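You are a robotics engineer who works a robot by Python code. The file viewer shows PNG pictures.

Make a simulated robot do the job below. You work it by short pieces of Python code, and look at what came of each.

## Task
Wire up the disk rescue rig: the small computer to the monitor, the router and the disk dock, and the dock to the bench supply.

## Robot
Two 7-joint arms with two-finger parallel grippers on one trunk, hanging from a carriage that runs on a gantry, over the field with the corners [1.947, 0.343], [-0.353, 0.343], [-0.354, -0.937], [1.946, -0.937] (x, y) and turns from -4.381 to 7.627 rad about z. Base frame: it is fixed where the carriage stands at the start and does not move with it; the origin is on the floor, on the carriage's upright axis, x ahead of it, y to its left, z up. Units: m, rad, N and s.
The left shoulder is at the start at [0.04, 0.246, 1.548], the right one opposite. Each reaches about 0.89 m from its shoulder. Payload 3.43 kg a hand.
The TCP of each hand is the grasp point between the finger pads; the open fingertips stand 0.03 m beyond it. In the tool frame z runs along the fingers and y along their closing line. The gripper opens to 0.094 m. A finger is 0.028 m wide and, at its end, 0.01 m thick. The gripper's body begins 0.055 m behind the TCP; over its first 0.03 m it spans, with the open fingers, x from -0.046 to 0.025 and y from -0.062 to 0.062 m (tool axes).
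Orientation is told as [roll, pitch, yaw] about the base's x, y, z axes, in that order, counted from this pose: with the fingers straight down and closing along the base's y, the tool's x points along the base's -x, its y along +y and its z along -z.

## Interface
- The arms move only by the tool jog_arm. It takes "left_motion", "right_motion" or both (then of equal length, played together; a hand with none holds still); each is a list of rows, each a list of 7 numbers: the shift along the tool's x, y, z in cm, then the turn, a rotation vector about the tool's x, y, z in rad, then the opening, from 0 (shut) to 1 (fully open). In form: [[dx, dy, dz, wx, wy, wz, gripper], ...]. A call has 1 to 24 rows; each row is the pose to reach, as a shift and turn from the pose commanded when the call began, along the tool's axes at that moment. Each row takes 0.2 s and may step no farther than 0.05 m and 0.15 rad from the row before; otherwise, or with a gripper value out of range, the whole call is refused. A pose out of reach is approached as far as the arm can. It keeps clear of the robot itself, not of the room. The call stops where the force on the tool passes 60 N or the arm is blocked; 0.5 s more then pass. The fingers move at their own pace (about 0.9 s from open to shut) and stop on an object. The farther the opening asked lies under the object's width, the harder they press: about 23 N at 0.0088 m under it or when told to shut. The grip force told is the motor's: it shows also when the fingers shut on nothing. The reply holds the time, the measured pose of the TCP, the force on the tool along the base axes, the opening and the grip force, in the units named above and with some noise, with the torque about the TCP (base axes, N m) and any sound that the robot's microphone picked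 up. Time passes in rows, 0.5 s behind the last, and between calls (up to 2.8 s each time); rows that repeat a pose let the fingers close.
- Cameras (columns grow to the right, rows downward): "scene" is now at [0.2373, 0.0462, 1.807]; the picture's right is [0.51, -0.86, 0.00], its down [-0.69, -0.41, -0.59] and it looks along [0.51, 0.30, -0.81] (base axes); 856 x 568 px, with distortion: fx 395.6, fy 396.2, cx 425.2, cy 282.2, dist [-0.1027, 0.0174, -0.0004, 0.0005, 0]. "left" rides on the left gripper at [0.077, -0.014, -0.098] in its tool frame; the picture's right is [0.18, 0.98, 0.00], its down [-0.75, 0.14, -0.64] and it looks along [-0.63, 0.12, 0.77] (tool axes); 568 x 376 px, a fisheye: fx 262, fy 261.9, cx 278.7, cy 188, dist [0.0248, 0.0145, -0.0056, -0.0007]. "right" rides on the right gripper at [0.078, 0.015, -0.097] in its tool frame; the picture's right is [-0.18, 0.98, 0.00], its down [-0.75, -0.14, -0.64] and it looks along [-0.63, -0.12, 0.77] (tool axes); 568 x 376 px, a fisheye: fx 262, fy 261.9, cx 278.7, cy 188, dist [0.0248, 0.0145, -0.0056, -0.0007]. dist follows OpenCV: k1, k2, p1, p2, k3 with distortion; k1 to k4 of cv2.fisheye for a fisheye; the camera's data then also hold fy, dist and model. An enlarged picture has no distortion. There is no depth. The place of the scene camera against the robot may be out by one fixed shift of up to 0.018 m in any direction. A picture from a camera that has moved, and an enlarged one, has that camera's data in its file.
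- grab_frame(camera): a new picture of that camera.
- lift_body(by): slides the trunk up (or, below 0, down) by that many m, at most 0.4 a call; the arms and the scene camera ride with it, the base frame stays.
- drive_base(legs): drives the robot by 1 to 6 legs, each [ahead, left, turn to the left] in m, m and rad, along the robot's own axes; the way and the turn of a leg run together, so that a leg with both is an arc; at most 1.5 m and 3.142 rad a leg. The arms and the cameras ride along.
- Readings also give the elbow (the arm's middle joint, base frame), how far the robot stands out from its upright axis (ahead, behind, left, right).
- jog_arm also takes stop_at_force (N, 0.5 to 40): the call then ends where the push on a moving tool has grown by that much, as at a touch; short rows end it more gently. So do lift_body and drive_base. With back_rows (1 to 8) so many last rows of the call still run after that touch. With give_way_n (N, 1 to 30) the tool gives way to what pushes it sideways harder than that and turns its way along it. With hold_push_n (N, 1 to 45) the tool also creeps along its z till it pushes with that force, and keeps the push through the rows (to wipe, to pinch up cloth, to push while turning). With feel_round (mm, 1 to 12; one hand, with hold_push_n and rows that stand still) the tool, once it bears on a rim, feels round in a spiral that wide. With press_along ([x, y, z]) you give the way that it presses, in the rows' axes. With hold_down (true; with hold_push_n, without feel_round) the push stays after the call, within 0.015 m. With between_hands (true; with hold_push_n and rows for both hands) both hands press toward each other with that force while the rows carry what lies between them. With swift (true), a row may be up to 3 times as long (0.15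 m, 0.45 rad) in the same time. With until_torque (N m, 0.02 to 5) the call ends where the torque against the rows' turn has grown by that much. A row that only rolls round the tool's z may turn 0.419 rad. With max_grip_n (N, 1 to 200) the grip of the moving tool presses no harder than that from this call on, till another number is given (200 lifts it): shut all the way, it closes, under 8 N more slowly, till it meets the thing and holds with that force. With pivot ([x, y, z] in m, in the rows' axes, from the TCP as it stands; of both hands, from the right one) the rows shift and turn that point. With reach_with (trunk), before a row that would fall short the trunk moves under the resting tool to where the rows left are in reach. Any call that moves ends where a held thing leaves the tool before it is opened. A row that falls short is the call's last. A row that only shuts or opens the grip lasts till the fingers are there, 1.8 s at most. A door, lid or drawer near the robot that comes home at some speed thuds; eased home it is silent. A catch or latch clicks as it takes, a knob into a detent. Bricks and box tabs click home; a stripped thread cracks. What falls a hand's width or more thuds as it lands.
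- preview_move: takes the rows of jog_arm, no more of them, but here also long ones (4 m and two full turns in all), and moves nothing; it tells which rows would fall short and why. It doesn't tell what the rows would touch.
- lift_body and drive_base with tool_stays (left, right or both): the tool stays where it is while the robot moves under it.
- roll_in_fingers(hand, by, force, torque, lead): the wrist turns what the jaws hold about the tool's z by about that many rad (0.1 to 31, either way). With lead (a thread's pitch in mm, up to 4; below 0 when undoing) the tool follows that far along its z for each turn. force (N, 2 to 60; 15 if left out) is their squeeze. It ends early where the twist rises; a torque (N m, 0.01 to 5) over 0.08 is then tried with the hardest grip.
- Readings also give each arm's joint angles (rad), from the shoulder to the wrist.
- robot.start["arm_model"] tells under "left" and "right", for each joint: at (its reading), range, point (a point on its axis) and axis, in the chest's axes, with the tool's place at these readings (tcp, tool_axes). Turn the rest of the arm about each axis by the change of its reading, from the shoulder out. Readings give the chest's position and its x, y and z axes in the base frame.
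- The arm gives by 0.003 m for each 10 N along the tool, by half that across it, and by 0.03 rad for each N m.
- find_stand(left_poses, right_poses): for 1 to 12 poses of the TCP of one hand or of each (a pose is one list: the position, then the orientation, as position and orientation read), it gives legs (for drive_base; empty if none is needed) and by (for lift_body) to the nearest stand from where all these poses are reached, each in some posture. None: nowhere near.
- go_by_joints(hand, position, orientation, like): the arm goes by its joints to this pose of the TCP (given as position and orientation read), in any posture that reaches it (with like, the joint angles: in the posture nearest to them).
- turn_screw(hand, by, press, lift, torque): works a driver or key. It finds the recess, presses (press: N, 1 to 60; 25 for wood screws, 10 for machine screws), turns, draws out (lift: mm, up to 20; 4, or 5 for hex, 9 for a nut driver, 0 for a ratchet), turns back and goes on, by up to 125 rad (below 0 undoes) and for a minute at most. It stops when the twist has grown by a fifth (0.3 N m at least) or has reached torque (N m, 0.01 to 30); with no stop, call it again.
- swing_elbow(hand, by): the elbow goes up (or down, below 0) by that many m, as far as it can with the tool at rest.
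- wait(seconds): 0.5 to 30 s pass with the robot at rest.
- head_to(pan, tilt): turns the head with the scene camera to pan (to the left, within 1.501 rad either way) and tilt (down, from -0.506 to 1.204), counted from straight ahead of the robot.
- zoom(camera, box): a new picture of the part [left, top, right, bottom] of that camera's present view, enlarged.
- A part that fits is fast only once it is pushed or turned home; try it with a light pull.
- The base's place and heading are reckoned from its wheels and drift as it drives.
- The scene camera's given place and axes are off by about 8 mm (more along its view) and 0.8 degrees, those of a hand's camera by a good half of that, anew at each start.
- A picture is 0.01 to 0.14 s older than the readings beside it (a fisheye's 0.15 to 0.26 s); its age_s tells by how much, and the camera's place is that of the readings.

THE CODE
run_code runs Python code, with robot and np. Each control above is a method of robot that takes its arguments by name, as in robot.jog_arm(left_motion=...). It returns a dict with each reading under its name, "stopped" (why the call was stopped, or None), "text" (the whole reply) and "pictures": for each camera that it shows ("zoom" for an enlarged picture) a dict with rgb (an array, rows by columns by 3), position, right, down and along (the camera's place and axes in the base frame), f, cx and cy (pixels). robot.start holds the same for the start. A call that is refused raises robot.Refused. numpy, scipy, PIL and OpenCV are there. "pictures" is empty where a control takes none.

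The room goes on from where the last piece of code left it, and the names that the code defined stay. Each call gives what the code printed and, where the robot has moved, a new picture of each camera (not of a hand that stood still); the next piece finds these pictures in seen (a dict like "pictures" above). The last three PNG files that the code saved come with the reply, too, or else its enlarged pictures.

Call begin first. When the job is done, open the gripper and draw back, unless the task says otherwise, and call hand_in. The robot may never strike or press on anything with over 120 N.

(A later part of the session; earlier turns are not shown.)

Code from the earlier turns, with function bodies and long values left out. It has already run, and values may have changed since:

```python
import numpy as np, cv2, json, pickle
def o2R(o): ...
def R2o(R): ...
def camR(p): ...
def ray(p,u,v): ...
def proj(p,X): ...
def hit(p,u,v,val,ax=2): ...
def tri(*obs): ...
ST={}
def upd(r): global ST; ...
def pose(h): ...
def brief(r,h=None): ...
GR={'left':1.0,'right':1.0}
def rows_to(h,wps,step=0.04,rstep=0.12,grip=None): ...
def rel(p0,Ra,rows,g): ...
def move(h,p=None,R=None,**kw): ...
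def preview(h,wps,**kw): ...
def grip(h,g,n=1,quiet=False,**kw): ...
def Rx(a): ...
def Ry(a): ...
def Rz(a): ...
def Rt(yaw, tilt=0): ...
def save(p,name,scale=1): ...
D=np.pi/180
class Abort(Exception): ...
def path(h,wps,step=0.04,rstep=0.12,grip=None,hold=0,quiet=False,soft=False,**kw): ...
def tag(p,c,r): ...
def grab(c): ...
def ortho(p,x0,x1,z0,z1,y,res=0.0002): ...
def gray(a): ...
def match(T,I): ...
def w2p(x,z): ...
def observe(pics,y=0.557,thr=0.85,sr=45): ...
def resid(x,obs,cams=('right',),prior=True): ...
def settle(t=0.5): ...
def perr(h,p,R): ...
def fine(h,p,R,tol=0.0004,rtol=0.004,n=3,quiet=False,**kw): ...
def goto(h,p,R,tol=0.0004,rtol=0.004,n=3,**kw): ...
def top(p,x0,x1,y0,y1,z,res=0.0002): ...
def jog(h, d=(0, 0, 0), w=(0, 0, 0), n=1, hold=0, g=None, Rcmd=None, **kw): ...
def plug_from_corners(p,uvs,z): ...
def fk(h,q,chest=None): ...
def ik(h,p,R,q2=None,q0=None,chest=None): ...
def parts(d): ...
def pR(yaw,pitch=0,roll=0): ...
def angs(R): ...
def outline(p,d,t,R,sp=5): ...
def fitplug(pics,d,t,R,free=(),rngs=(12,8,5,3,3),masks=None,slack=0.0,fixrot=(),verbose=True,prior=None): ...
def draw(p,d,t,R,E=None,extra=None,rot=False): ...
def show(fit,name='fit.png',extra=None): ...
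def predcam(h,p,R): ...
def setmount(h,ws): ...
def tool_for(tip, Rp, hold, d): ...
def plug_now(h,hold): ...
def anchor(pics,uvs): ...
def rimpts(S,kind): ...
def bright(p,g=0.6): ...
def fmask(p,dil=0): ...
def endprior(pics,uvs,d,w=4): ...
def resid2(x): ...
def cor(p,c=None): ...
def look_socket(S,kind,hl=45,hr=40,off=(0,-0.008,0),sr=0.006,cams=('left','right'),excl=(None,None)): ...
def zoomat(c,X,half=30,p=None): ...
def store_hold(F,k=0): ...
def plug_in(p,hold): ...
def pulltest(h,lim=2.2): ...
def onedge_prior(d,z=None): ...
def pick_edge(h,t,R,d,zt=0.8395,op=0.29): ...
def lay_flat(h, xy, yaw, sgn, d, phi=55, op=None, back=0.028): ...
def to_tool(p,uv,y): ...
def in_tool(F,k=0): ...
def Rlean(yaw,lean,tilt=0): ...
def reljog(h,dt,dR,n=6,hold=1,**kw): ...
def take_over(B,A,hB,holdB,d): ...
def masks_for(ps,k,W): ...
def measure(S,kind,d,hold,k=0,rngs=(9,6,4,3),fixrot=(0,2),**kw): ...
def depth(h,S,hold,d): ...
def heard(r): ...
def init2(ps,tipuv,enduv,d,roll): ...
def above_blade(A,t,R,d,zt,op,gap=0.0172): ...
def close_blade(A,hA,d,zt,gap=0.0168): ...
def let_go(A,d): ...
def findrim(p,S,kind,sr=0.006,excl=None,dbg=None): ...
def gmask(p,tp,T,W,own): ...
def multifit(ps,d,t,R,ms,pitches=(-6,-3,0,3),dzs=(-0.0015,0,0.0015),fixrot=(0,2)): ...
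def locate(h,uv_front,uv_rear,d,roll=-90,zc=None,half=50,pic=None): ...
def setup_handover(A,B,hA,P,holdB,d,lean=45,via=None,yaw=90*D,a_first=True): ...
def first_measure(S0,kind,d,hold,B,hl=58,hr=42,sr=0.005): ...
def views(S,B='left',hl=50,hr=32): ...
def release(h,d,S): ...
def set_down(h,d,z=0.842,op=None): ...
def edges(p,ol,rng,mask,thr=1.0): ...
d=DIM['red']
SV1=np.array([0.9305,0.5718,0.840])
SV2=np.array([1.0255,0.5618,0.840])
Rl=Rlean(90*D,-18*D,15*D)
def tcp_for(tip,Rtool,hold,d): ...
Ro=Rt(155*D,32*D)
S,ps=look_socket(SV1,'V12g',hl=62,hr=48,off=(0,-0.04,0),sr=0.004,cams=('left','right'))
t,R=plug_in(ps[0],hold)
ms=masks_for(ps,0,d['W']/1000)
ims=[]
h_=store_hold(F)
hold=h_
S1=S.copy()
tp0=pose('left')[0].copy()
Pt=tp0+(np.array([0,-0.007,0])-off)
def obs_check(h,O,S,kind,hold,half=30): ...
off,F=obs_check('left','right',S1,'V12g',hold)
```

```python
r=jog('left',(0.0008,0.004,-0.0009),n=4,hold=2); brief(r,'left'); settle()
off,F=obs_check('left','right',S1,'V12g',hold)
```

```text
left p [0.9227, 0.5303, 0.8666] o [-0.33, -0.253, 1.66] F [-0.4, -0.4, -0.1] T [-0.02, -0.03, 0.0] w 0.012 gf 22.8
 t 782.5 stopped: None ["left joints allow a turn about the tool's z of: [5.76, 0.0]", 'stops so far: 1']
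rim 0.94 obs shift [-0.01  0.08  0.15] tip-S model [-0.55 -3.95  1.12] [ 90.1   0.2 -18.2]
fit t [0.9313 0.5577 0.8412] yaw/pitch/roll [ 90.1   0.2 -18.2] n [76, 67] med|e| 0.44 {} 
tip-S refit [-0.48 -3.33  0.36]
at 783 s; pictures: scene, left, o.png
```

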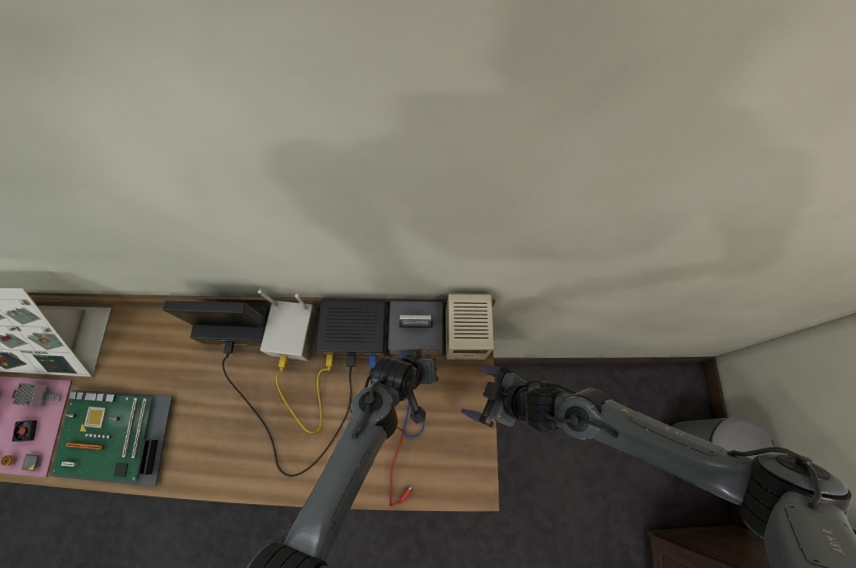

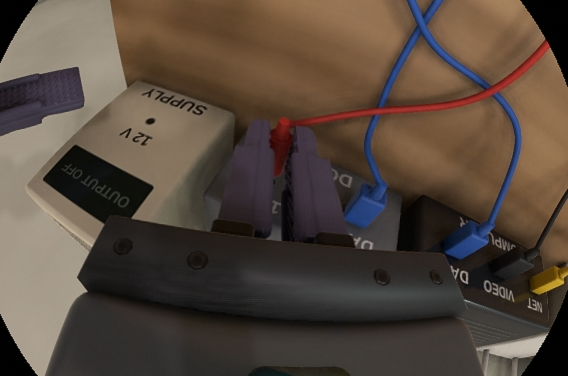

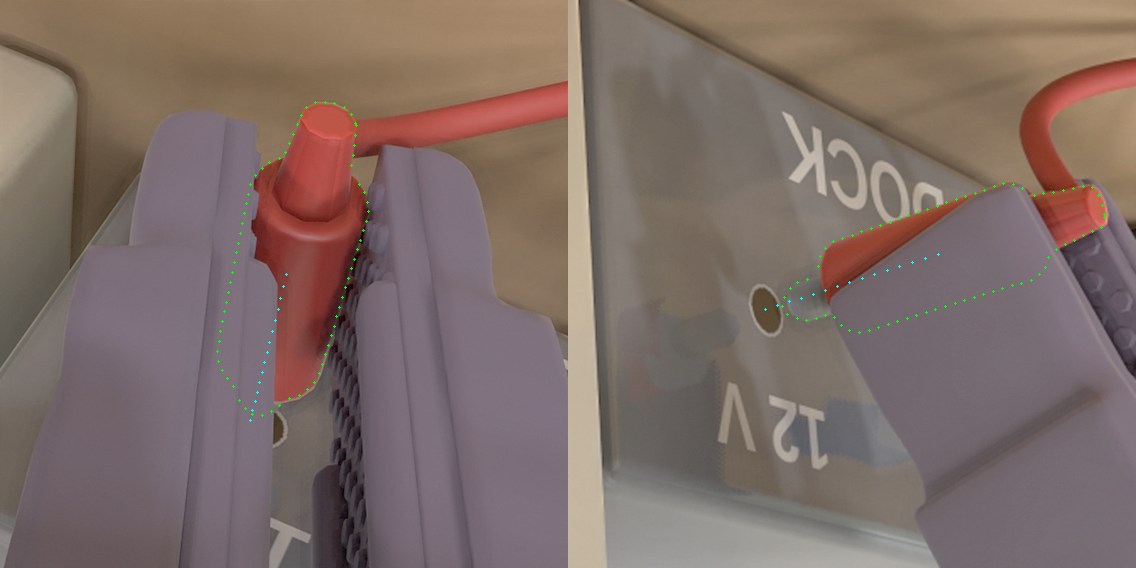

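```python
for i in range(2):
    S,off,F=measure(S1,'V12g',d,hold,sr=0.003,hl=55,hr=32,off=(0,-0.018,0),rngs=(12,8,5,3),fixrot=(0,1,2),cams=('left','right'))
```

```text
socket [0.9306 0.5711 0.8404] [0.0002, 0.0002] [0.9, 0.94]
tip-S (held model) [ 0.63 -4.86  1.49] angles [ 90.1   0.2 -18.2]
fit t [0.9313 0.5576 0.8412] yaw/pitch/roll [ 90.1   0.2 -18.2] n [73, 68] med|e| 0.43 {} 
tip-S (refit) [ 0.72 -4.31  0.82]
socket [0.9306 0.5711 0.8404] [0.0002, 0.0002] [0.89, 0.94]
tip-S (held model) [ 0.63 -4.86  1.49] angles [ 90.1   0.2 -18.2]
fit t [0.9313 0.5576 0.8412] yaw/pitch/roll [ 90.1   0.2 -18.2] n [74, 68] med|e| 0.44 {} 
tip-S (refit) [ 0.72 -4.32  0.83]
at 783 s; pictures: rim.png, meas.png
```

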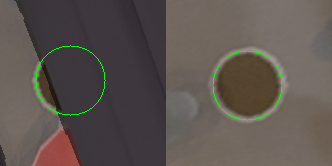

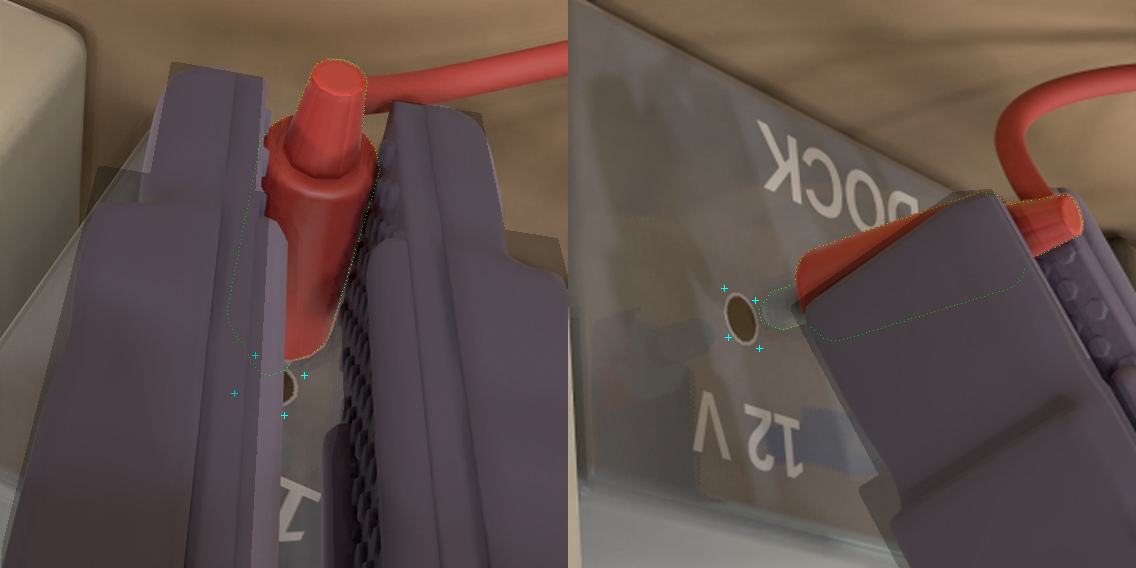

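```python
S1=S.copy()
r=jog('left',(-0.0006,0.002,-0.0007),n=2,hold=2); brief(r,'left')
r=jog('left',(0,0.014,0),n=20,stop_at_force=7); brief(r,'left'); print(heard(r))
r=settle(); brief(r,'left'); depth('left',S1,hold,d); views(S1,'left',hl=50,hr=28)
```

```text
left p [0.9229, 0.5326, 0.8648] o [-0.33, -0.253, 1.66] F [-0.3, 0.4, -0.6] T [-0.04, 0.0, 0.02] w 0.012 gf 22.9
 t 783.9 stopped: None ["left joints allow a turn about the tool's z of: [5.76, 0.0]", 'stops so far: 1']
left p [0.9229, 0.5398, 0.8654] o [-0.332, -0.25, 1.658] F [0.4, -2.3, 0.2] T [-0.09, -0.06, -0.04] w 0.012 gf 23.3
 t 787.3 stopped: stopped in row 14 (left hand): the force on the tool changed by as much as was asked; the commanded pose now lies on the row's line, as far along as the tool got ["left joints allow a turn about the tool's z of: [5.76, 0.0]", 'stops so far: 1', "stopped in row 14 (left hand): the force on the tool changed by as much as was asked; the commanded pose now lies on the row's line, as far along as the tool got"]
[]
left p [0.9229, 0.5398, 0.8654] o [-0.332, -0.25, 1.658] F [2.0, -2.0, -0.4] T [-0.07, -0.08, -0.09] w 0.012 gf 23.0
 t 787.8 stopped: None ['stops so far: 1']
front face - S [ 0.6 -5.3  0.3] tip depth 3.9
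at 788 s; pictures: scene, left, b.png
```

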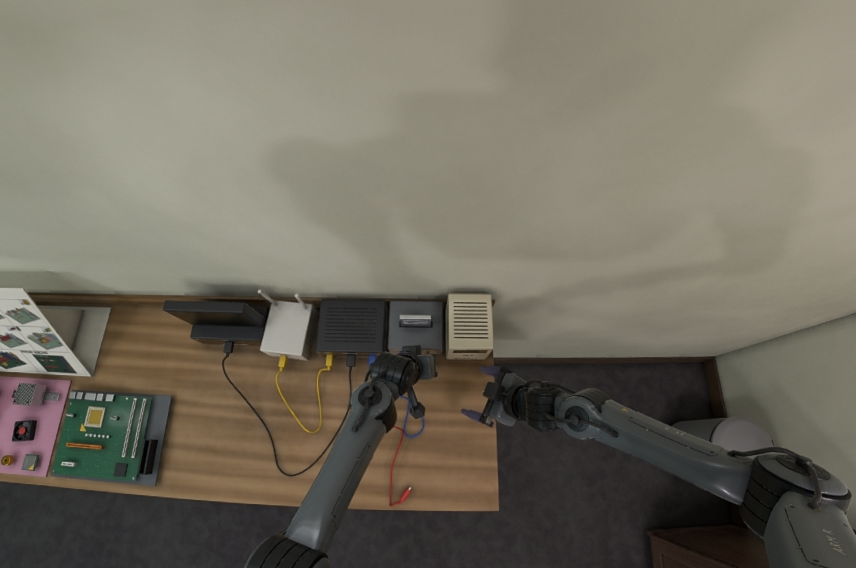

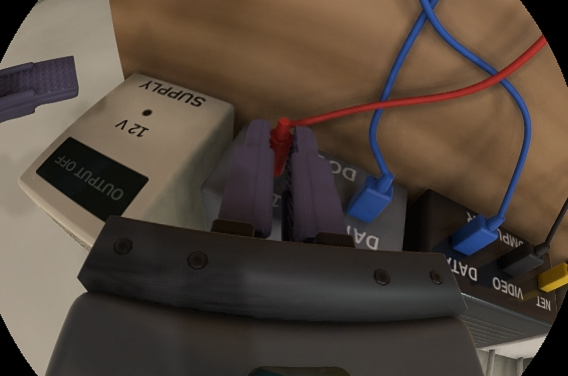

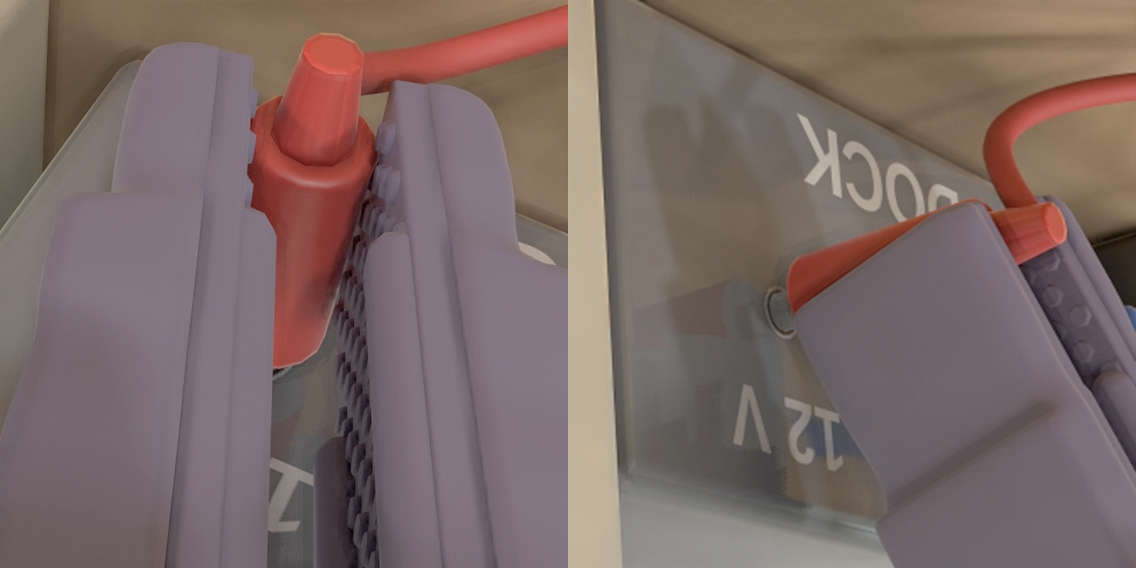

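```python
r=jog('left',(0,0.017,0),n=17,stop_at_force=21); brief(r,'left'); print(heard(r))
r=settle(); brief(r,'left'); depth('left',S1,hold,d); views(S1,'left',hl=50,hr=28)
```

```text
left p [0.9243, 0.5482, 0.866] o [-0.325, -0.231, 1.651] F [-2.5, -19.5, 8.5] T [-0.32, -0.01, -0.16] w 0.012 gf 23.1
 t 791.4 stopped: None ["left joints allow a turn about the tool's z of: [5.76, 0.0]", 'heard: snap', 'stops so far: 1']
['heard: snap']
left p [0.9243, 0.5483, 0.866] o [-0.325, -0.229, 1.651] F [-2.7, -19.4, 7.5] T [-0.36, -0.02, -0.17] w 0.012 gf 23.0
 t 791.9 stopped: None ['stops so far: 1']
front face - S [2.  2.6 0.3] tip depth 11.8
at 792 s; pictures: scene, left, b.png
```

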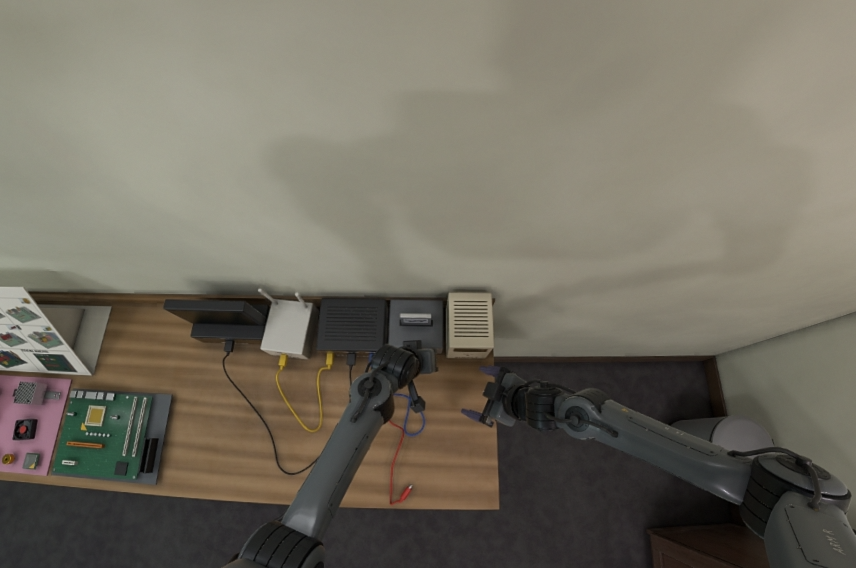

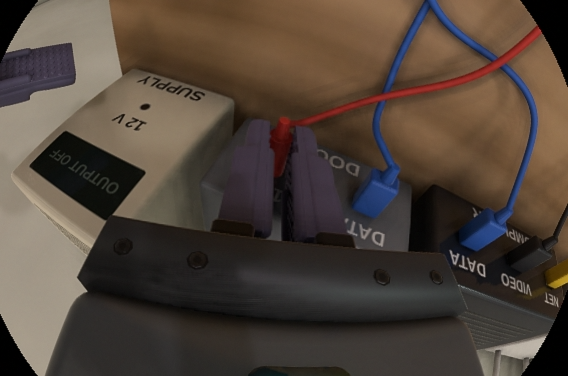

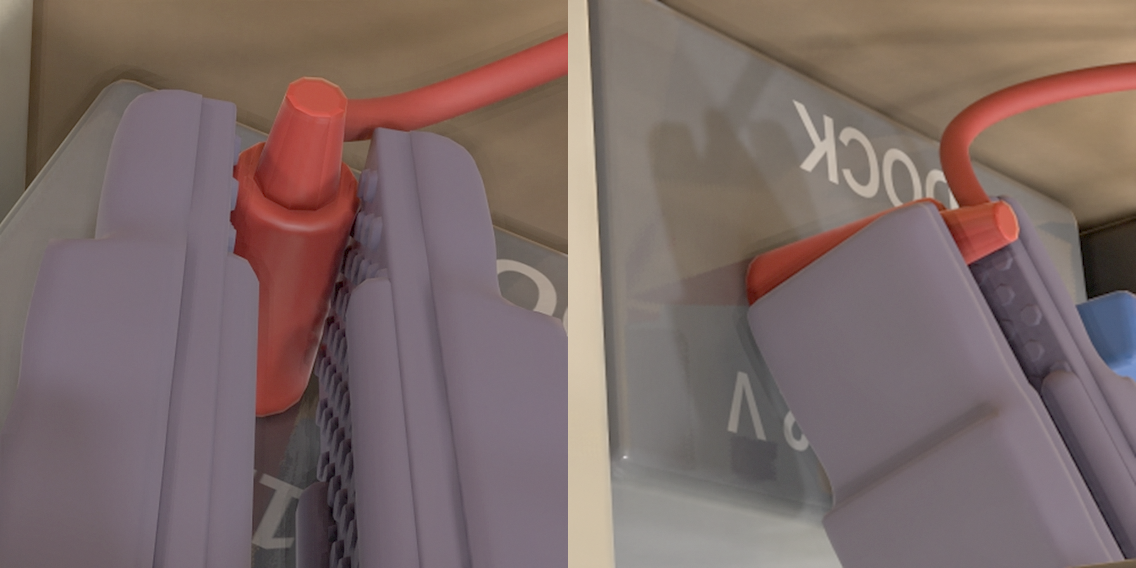

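```python
pulltest('left')
grip('left',(d['W']+11)/94,n=3)
v=-Rl[:,2]*0.05
r=jog('left',v,n=6,hold=1); brief(r,'left')
r=jog('left',(-0.01,-0.03,0.03),n=4,hold=1); brief(r,'left')
settle(); views(S1,'left',hl=40,hr=28)
```

```text
pull [0.9244, 0.5479, 0.8656] [-0.2, -7.5, 0.7] []
  pull [0.9237, 0.547, 0.8642] [0.6, 0.7, -3.1] []
  pull [0.9238, 0.547, 0.8641] [-0.4, 3.1, -4.7] []
left p [0.9238, 0.5469, 0.8641] o [-0.327, -0.25, 1.659] F [-0.2, 0.1, -0.2] T [-0.08, 0.02, 0.01] w 0.012 gf 22.8
 t 796.8 stopped: None ["left joints allow a turn about the tool's z of: [5.76, 0.0]", 'stops so far: 1']
left p [0.9238, 0.5469, 0.864] o [-0.327, -0.25, 1.659] F [-0.6, 0.2, 0.3] T [0.01, -0.02, -0.01] w 0.0237 gf 0.0
 t 798.0 stopped: None ["left joints allow a turn about the tool's z of: [5.76, 0.0]", 'stops so far: 1']
left p [0.9078, 0.5343, 0.9137] o [-0.327, -0.25, 1.659] F [0.3, -0.3, -0.3] T [0.01, -0.03, 0.0] w 0.0237 gf 0.1
 t 799.7 stopped: None ["left joints allow a turn about the tool's z of: [5.934, -0.175]", 'stops so far: 1']
left p [0.8965, 0.5044, 0.9406] o [-0.327, -0.25, 1.659] F [-0.1, 0.7, 0.8] T [-0.01, -0.01, 0.01] w 0.0237 gf 0.0
 t 800.9 stopped: None ["left joints allow a turn about the tool's z of: [5.934, -0.175]", 'stops so far: 1']
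at 801 s; pictures: scene, right, left, b.png
```

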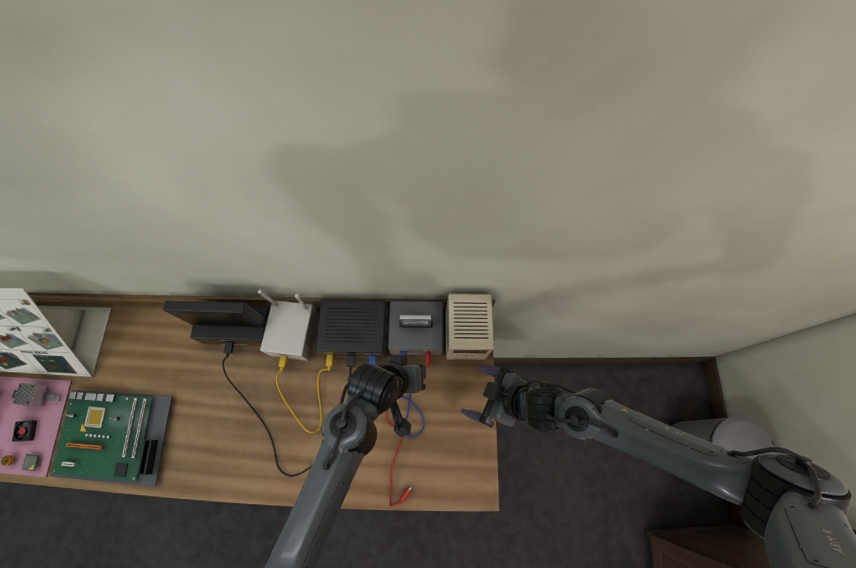

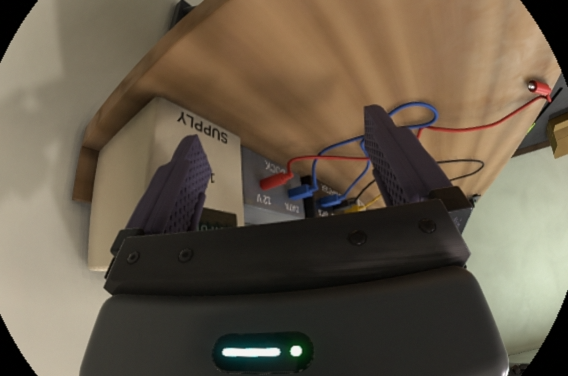

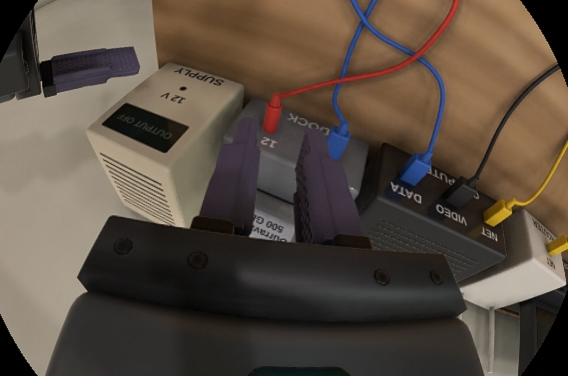

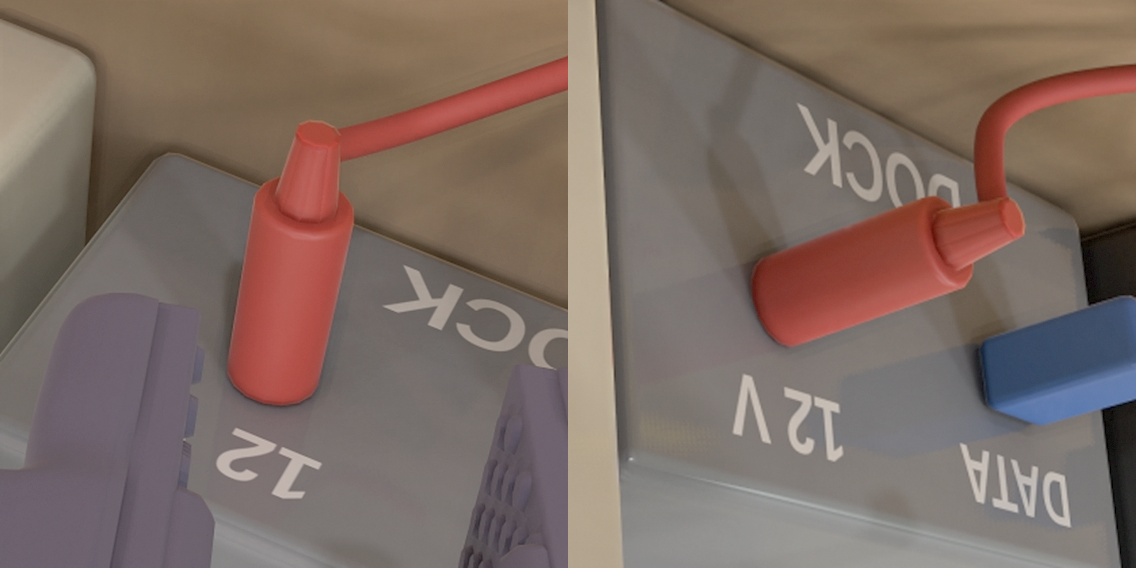

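```python
w=cor(grab('scene')); a=hit(w,412,487,0.806); b=hit(w,401,501,0.806); print(a,b)
r=move('right',[1.13,0.43,0.96],Rt(145*D,25*D),step=0.03)
wps=[([0.88,0.40,0.96],Rt(85*D,18*D)),([0.845,0.245,0.90],Rt(55*D,22*D))]
if 'every row' in preview('left',wps)['text']:
    GR['left']=0.4
    r=path('left',wps,step=0.03,hold=1)
settle(); print(ST['left_joint angles'])
```

```text
[0.8936 0.2617 0.806 ] [0.8697 0.2317 0.806 ]
right p [1.1306, 0.4294, 0.9583] o [-0.002, -0.441, 2.536] F [0.6, 0.6, -0.3] T [-0.02, 0.0, -0.01] w 0.094 gf 0.1
 t 802.7 stopped: None ["right joints allow a turn about the tool's z of: [3.316, -4.014]", 'stops so far: 1']
every row is in reach
left p [0.8441, 0.2443, 0.9032] o [0.003, -0.384, 0.961] F [-0.1, 0.3, 0.1] T [-0.03, -0.03, 0.02] w 0.0381 gf 0.1
 t 805.4 stopped: None ["left joints allow a turn about the tool's z of: [4.363, -3.665]", 'stops so far: 1']
[-0.36, 0.59, -1.239, 1.796, 0.541, -0.735, 0.199]
at 806 s; pictures: scene, right, left
```

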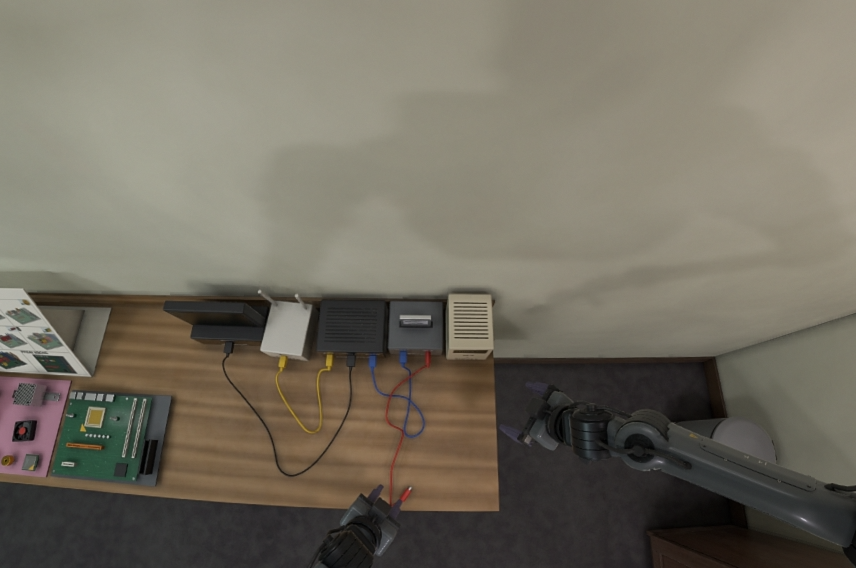

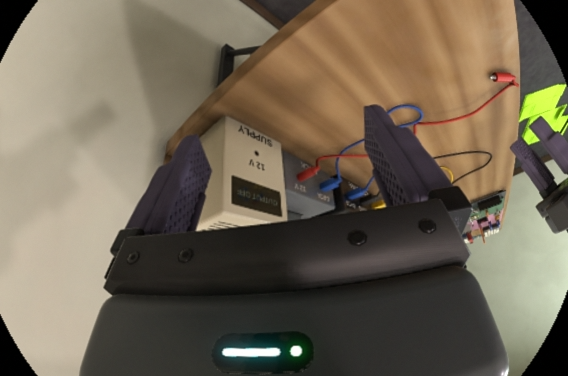

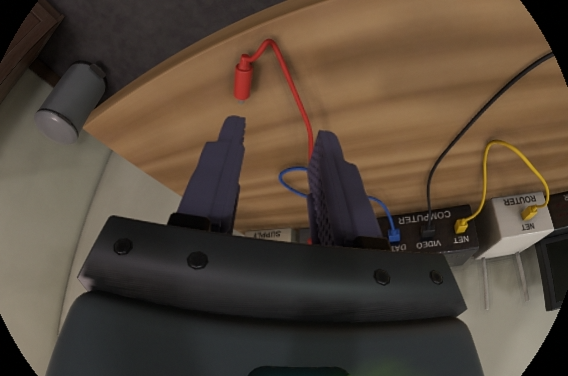

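```python
F=locate('left',(242,97),(244,68),d,roll=0,half=40)
print(F[0],angs(F[1]))
w=cor(grab('left')); print('cable',[hit(w,*uv,0.803) for uv in [(256,56),(270,42),(284,68),(300,105)]],'edge',hit(w,225,32,0.8),hit(w,280,5,0.8))
```

```text
fit t [0.8922 0.2626 0.8069] yaw/pitch/roll [55.1 -0.  -0. ] n [130] med|e| 0.47 {} 
[0.8922 0.2626 0.8069] [55.0743 -0.0059 -0.0001]
cable [array([0.8652, 0.2365, 0.803 ]), array([0.851 , 0.2302, 0.803 ]), array([0.8516, 0.254 , 0.803 ]), array([0.8549, 0.2931, 0.803 ])] edge [0.876  0.2112 0.8   ] [0.834  0.2093 0.8   ]
at 806 s; pictures: fit.png
```

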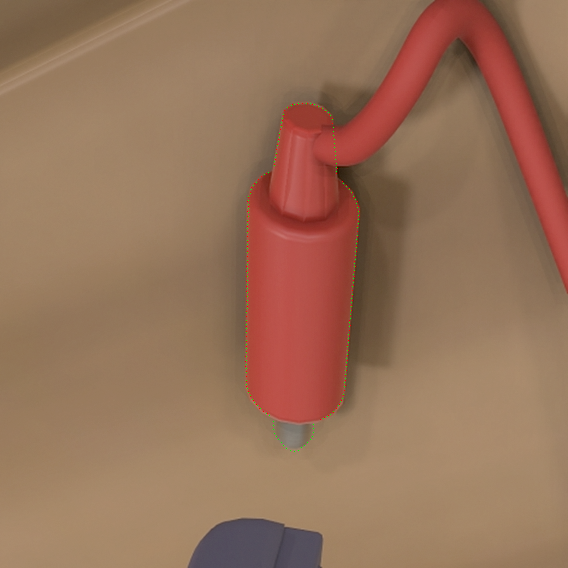

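```python
t,R=F[:2]; yaw=np.arctan2(R[1,0],R[0,0]); TL=21*D; Rg=Rt(yaw,TL)
tipc=t-R[:,0]*0.0195; tipc[2]=0.8056
Pg=tipc-0.030*Rg[:,2]; print(Pg)
GR['left']=0.27
goto('left',Pg+[0,0,0.020],Rg)
settle()
z=cor(zoomat('left',t-R[:,0]*0.014,half=55))
F=fitplug([z],d,t,R,rngs=(18,12,8,5,3),fixrot=(0,1),prior=lambda t_,R_: np.array([(t_[2]-0.8064)*1500])); show(F)
h_=store_hold(F); print(h_[0],angs(Rt(0,TL)@h_[1]))
```

```text
[0.8749 0.2378 0.8336]
left p [0.8748, 0.2382, 0.8545] o [0.0, -0.364, 0.964] F [0.2, 0.4, -0.2] T [0.02, 0.04, -0.03] w 0.026 gf 0.0
 t 810.6 stopped: None ['stops so far: 1']
fit t [0.8919 0.262  0.8066] yaw/pitch/roll [55.1 -0.  -0. ] n [116] med|e| 0.42 {} 
[-0.0103 -0.0008  0.0549] [-0.1033  0.1486  0.0134]
at 811 s; pictures: scene, left, fit.png
```

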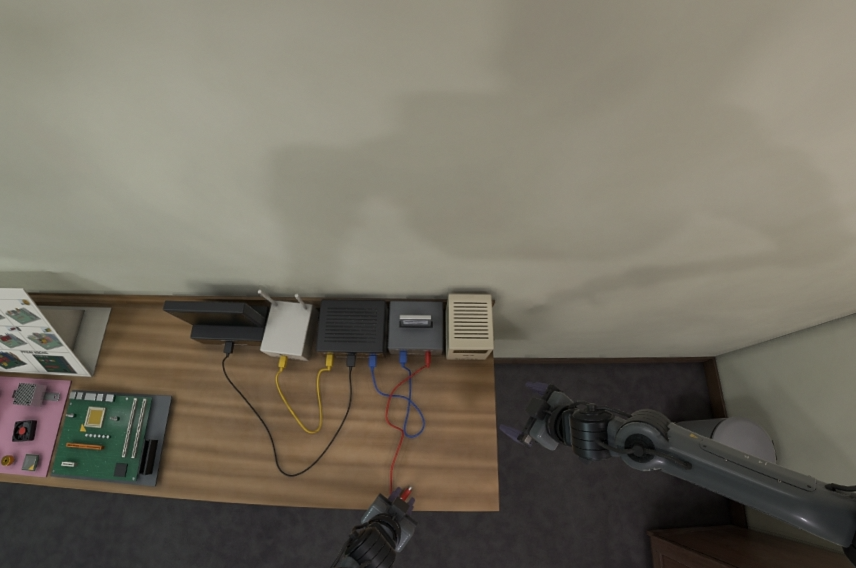

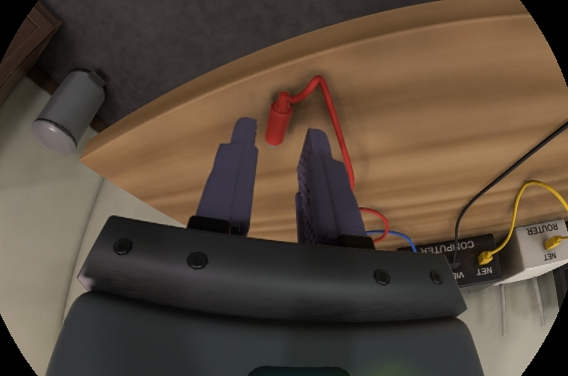

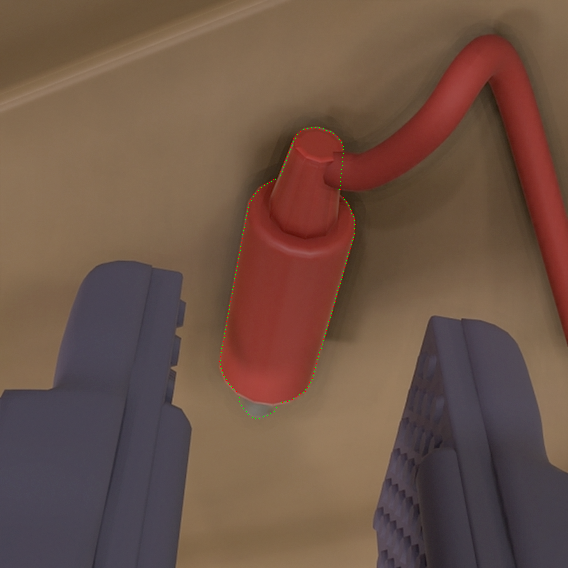

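```python
p0,Rn=pose('left'); dl=Rn[:,1]*(-0.0006)-R[:,0]*0.0015
r=jog('left',(dl[0],dl[1],0.839-p0[2]),n=4,hold=1,stop_at_force=3); brief(r,'left')
r=jog('left',(0,0,-0.009),n=11,stop_at_force=2.5); brief(r,'left')
r=settle(); brief(r,'left')
z=cor(zoomat('left',t-R[:,0]*0.014,half=45))
F=fitplug([z],d,t,R,rngs=(18,12,8,5,3),fixrot=(0,1),masks=masks_for([z],0,0.025),prior=lambda t_,R_: np.array([(t_[2]-0.8064)*1500])); show(F)
h_=store_hold(F); print(h_[0],angs(Rt(0,TL)@h_[1]))
```

```text
left p [0.8744, 0.2366, 0.8395] o [0.0, -0.366, 0.963] F [-0.3, 1.0, -0.1] T [-0.02, -0.02, -0.02] w 0.026 gf 0.0
 t 812.3 stopped: None ["left joints allow a turn about the tool's z of: [4.712, -2.793]", 'stops so far: 1']
left p [0.8765, 0.2364, 0.833] o [0.001, -0.365, 0.963] F [0.5, 0.0, -0.5] T [0.03, -0.03, 0.0] w 0.026 gf 0.0
 t 815.0 stopped: stopped in row 11 (left hand): the force on the tool changed by as much as was asked; the commanded pose now lies on the row's line, as far along as the tool got ["left joints allow a turn about the tool's z of: [4.712, -2.618]", 'stops so far: 1', "stopped in row 11 (left hand): the force on the tool changed by as much as was asked; the commanded pose now lies on the row's line, as far along as the tool got"]
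left p [0.8765, 0.2364, 0.833] o [0.001, -0.365, 0.963] F [0.2, -0.2, -0.8] T [0.0, 0.0, 0.0] w 0.026 gf 0.0
 t 815.6 stopped: None ['stops so far: 1']
fit t [0.892  0.2611 0.8068] yaw/pitch/roll [55.1 -0.   0. ] n [148] med|e| 0.44 {} 
[-0.0178  0.0012  0.0347] [-0.091   0.1502 -0.0563]
at 816 s; pictures: scene, left, fit.png
```

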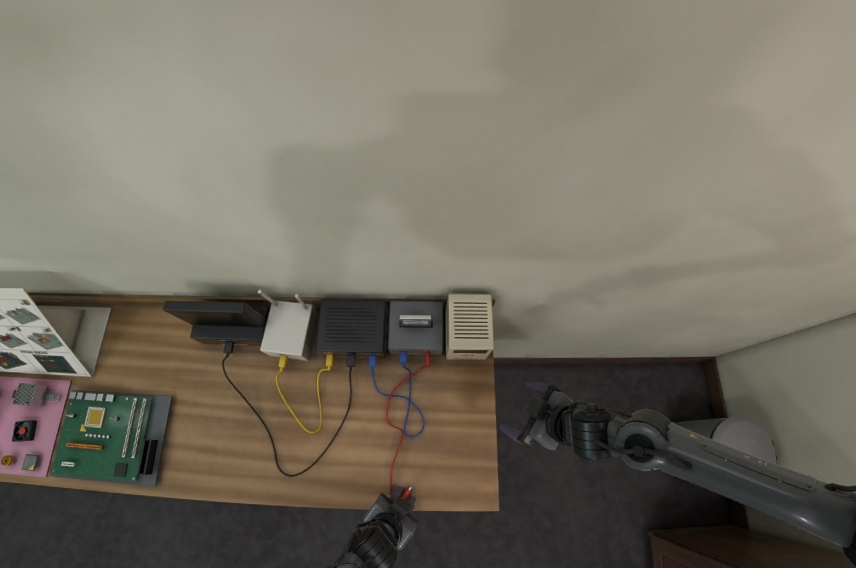

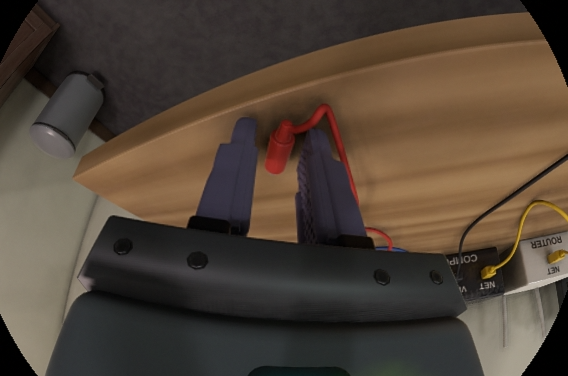

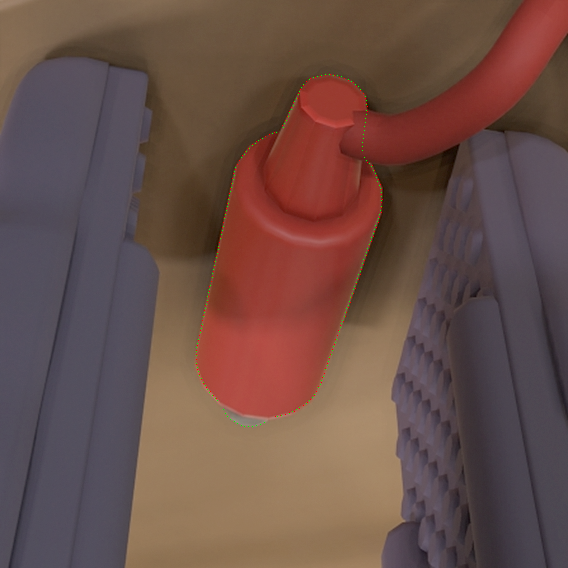

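```python
p0,Rn=pose('left'); dl=Rn[:,1]*(0.001)-R[:,0]*0.001
r=jog('left',(dl[0],dl[1],0.0004),n=1,hold=1)
grip('left',0.17,n=2)
grip('left',0.0,n=4)
r=jog('left',(0.004,0.012,0.03),n=6,hold=1,stop_at_force=3); brief(r,'left')
settle()
hold=(np.array([-0.0185,0,0.0345]),Rt(0,TL).T@np.eye(3))
z=cor(zoomat('left',plug_now('left',hold)[0]-R[:,0]*0.014,half=45))
t,R=plug_in(z,hold)
im=z['rgb'].copy()
for k,i,j,a,uv,n in outline(z,d,t,R)[0]: cv2.circle(im,(int(uv[0]),int(uv[1])),1,(0,255,0),-1)
save(im,'o.png')
```

```text
left p [0.8732, 0.2371, 0.8332] o [0.001, -0.365, 0.963] F [0.1, 0.1, -0.3] T [0.01, 0.0, -0.02] w 0.0158 gf 0.1
 t 817.2 stopped: None ["left joints allow a turn about the tool's z of: [4.712, -2.618]", 'stops so far: 1']
left p [0.8732, 0.2371, 0.8332] o [0.001, -0.365, 0.963] F [0.2, -0.6, -0.3] T [0.02, 0.0, -0.03] w 0.0117 gf 23.3
 t 818.6 stopped: None ["left joints allow a turn about the tool's z of: [4.712, -2.618]", 'stops so far: 1']
left p [0.8789, 0.2513, 0.8636] o [0.001, -0.365, 0.963] F [-0.1, 0.0, -0.8] T [0.02, 0.02, 0.0] w 0.0117 gf 23.5
 t 820.4 stopped: None ["left joints allow a turn about the tool's z of: [4.712, -2.793]", 'stops so far: 1']
at 821 s; pictures: scene, left, o.png
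```

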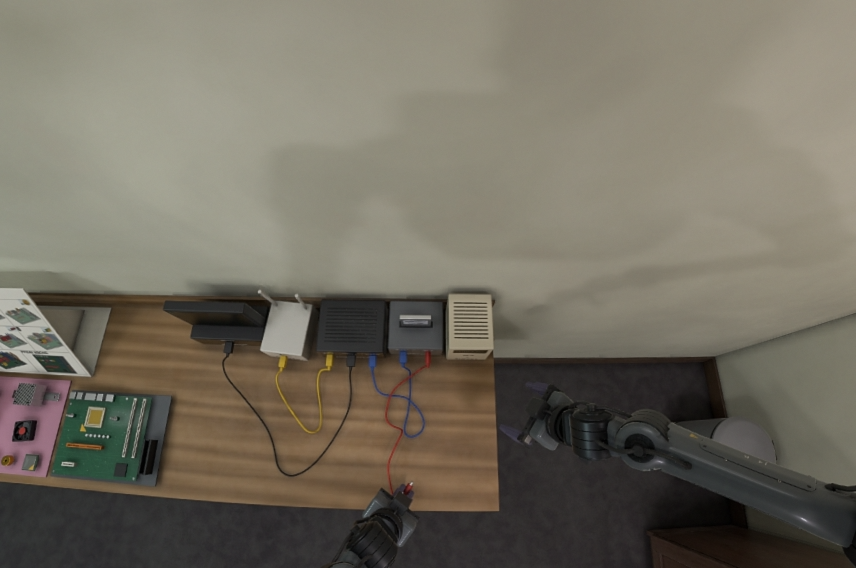

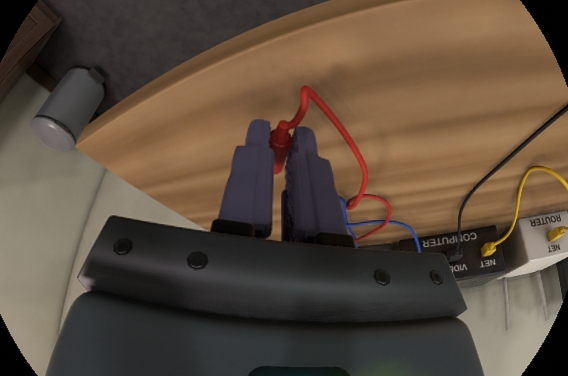

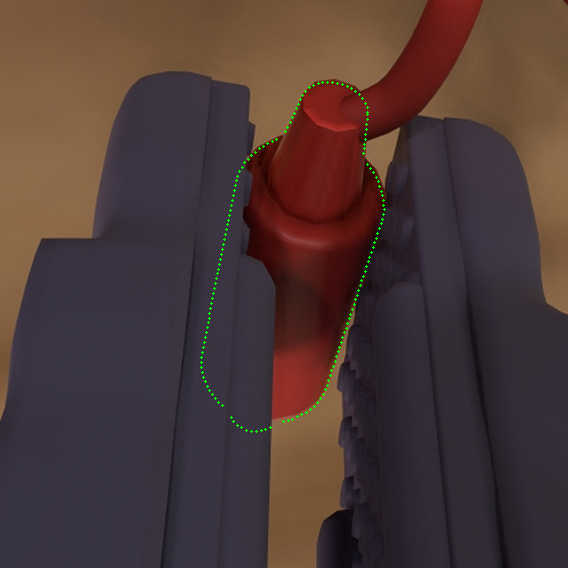

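```python
Rs=Rt(90*D,TL)
r=path('left',[([0.94,0.32,0.91],Rs)],step=0.02,rstep=0.1,hold=1,stop_at_force=3)
r=upd(robot.drive_base(legs=[[0,-0.09,0]],stop_at_force=4)); brief(r); print(r['robot x, y, heading'])
settle()
P1=tcp_for(SV2+[0,-0.03,0],Rs,hold,d); P2=tcp_for(SV2+[0,0.025,0],Rs,hold,d); print(P1,P2)
Po=SV2+[0.125,-0.10,0.05]
preview('left',[([1.03,0.44,0.90],Rs),(P1,Rs),(P2,Rs)]); preview('right',[(Po,Ro)])
```

```text
left p [0.9372, 0.3179, 0.9114] o [-0.004, -0.365, 1.569] F [0.0, -1.0, -0.5] T [0.01, 0.01, 0.01] w 0.0117 gf 22.9
 t 825.5 stopped: None ["left joints allow a turn about the tool's z of: [6.283, -1.396]", 'stops so far: 1']
left p [1.0259, 0.319, 0.9092] o [-0.004, -0.363, 1.567] F [0.5, -0.2, 0.6] T [0.01, 0.01, 0.01] w 0.0117 gf 23.1
right p [1.2197, 0.4297, 0.9581] o [-0.001, -0.441, 2.531] F [-0.5, 0.3, -0.5] T [0.02, 0.01, 0.01] w 0.094 gf 0.1
 t 827.9 stopped: None ['stops so far: 1']
[1.0162, 0.1501, 1.581]
[1.0255 0.493  0.8656] [1.0255 0.548  0.8656]
every row is in reach
every row is in reach
at 828 s; pictures: scene, right, left
```

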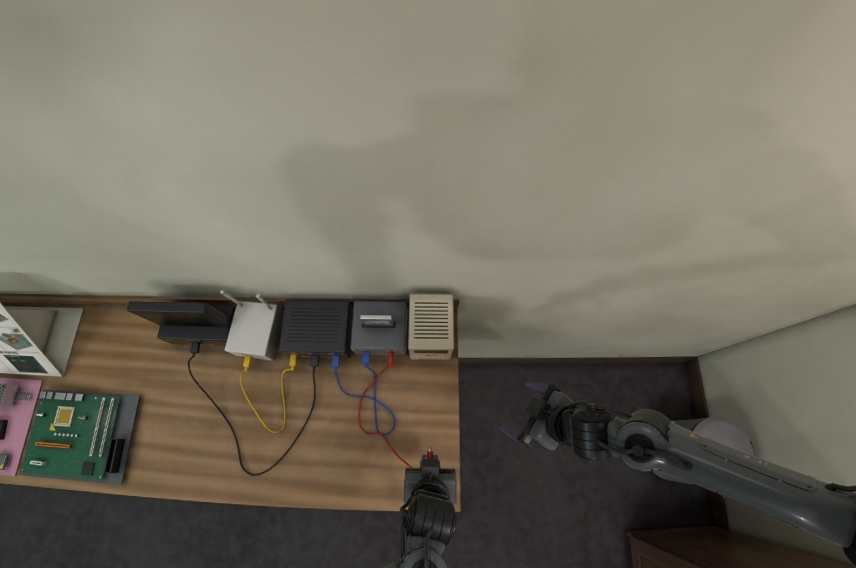

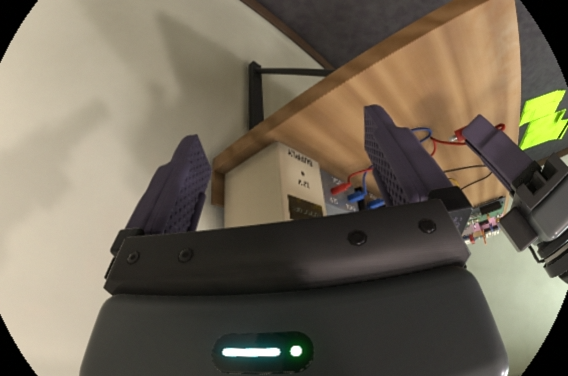

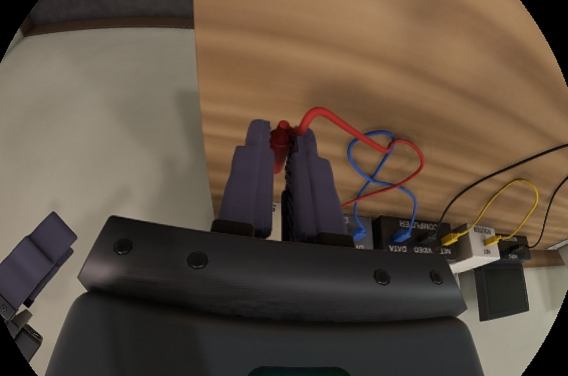

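```python
r=path('left',[([1.035,0.44,0.90],Rs),(P1+[0.011,0,0],Rs)],step=0.02,rstep=0.1,hold=1,stop_at_force=3)
Ro2=Rt(160*D,35*D); Po=SV2+[0.145,-0.085,0.045]
r=path('right',[(Po+[0.03,-0.01,0.03],Ro2),(Po,Ro2)],step=0.02,hold=1,stop_at_force=4)
fine('left',P1+[0.011,0,0],Rs)
settle(); views(SV2,'left',hl=50,hr=45)
```

```text
left p [1.0347, 0.492, 0.8686] o [-0.004, -0.363, 1.568] F [0.2, 0.9, -0.7] T [0.02, 0.02, 0.02] w 0.0117 gf 22.9
 t 836.2 stopped: None ["left joints allow a turn about the tool's z of: [6.109, -0.349]", 'stops so far: 1']
right p [1.1706, 0.4804, 0.8853] o [0.005, -0.608, 2.794] F [0.5, -0.1, -0.9] T [0.0, 0.0, 0.0] w 0.094 gf 0.1
 t 840.7 stopped: None ["right joints allow a turn about the tool's z of: [3.84, -4.014]", 'stops so far: 1']
left p [1.0385, 0.4947, 0.8651] o [-0.004, -0.365, 1.574] F [-0.4, -0.4, -0.4] T [0.01, 0.01, 0.01] w 0.0117 gf 24.0
 t 844.6 stopped: None ['stops so far: 1']
at 845 s; pictures: scene, right, left, b.png
```

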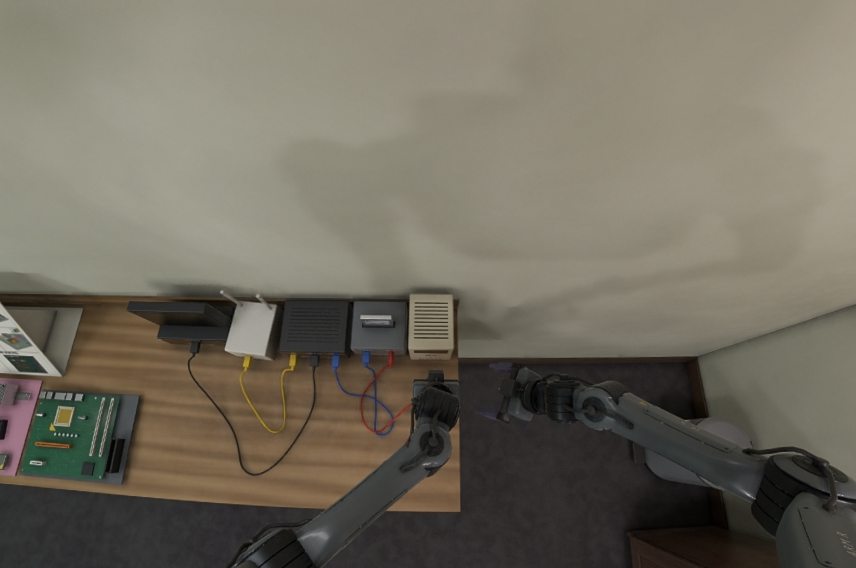

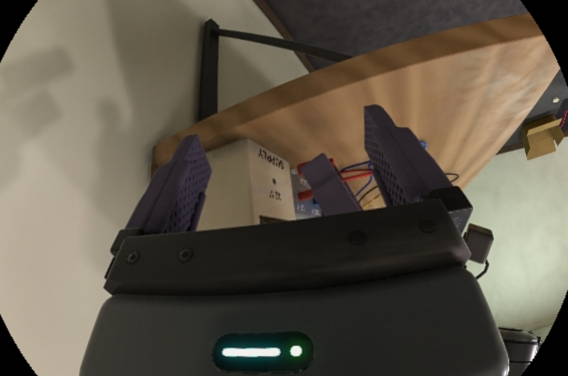

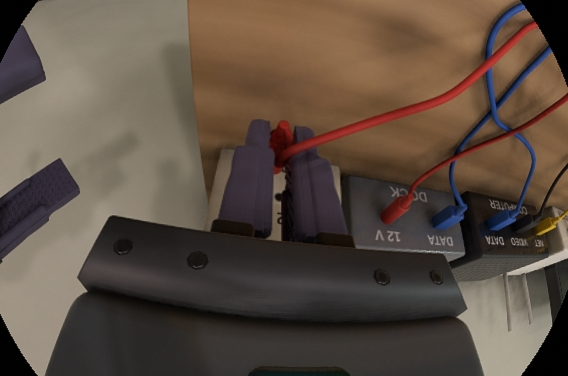

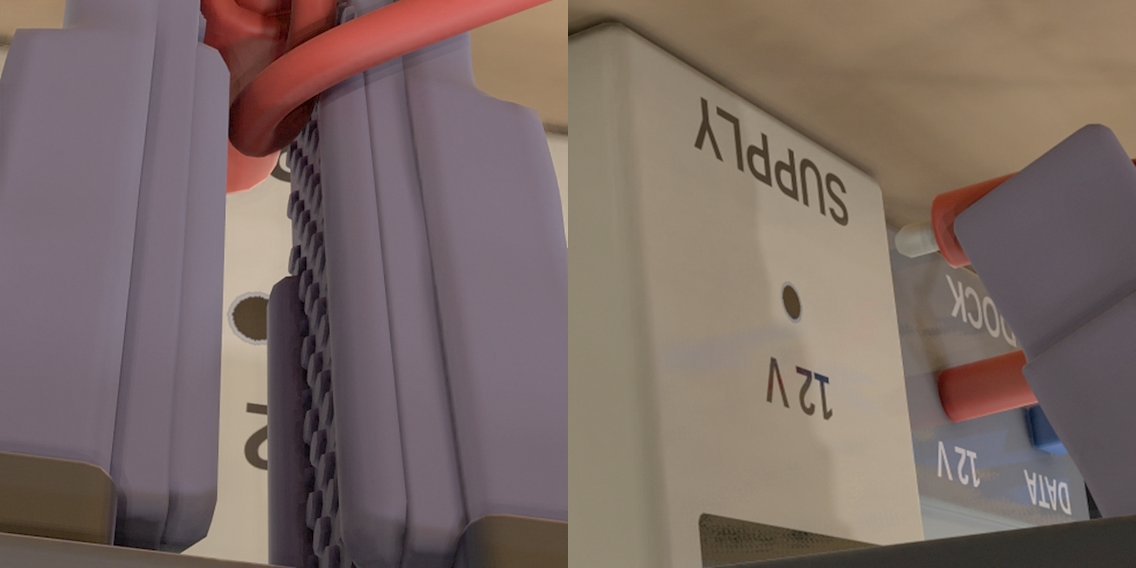

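```python
S,ps=look_socket(SV2,'V12w',hl=62,hr=45,off=(0,-0.035,0),sr=0.005,cams=('left','right'))
t,R=plug_in(ps[0],hold); ms=masks_for(ps,0,d['W']/1000)
F=multifit(ps,d,t,R,ms,pitches=(-3,0,3),dzs=(0,0.0015),fixrot=(0,2)); show(F,extra=rimpts(S,'V12w'))
h_=store_hold(F); print(h_[0],angs(Rt(0,TL)@h_[1]), 'tip-S',(F[0]+F[1][:,0]*d['bl']/1000-S)*1000)
```

```text
socket [1.0276 0.5608 0.84  ] [0.0004, 0.0004] [0.6, 0.98]
best 621 [1.037  0.5255 0.8382] [90.2 -0.2 -0.1]
[-0.0188  0.0002  0.0358] [ 0.0057  0.002  -0.    ] tip-S [  9.3553 -26.1368  -1.8613]
at 845 s; pictures: rim.png, fit.png
```

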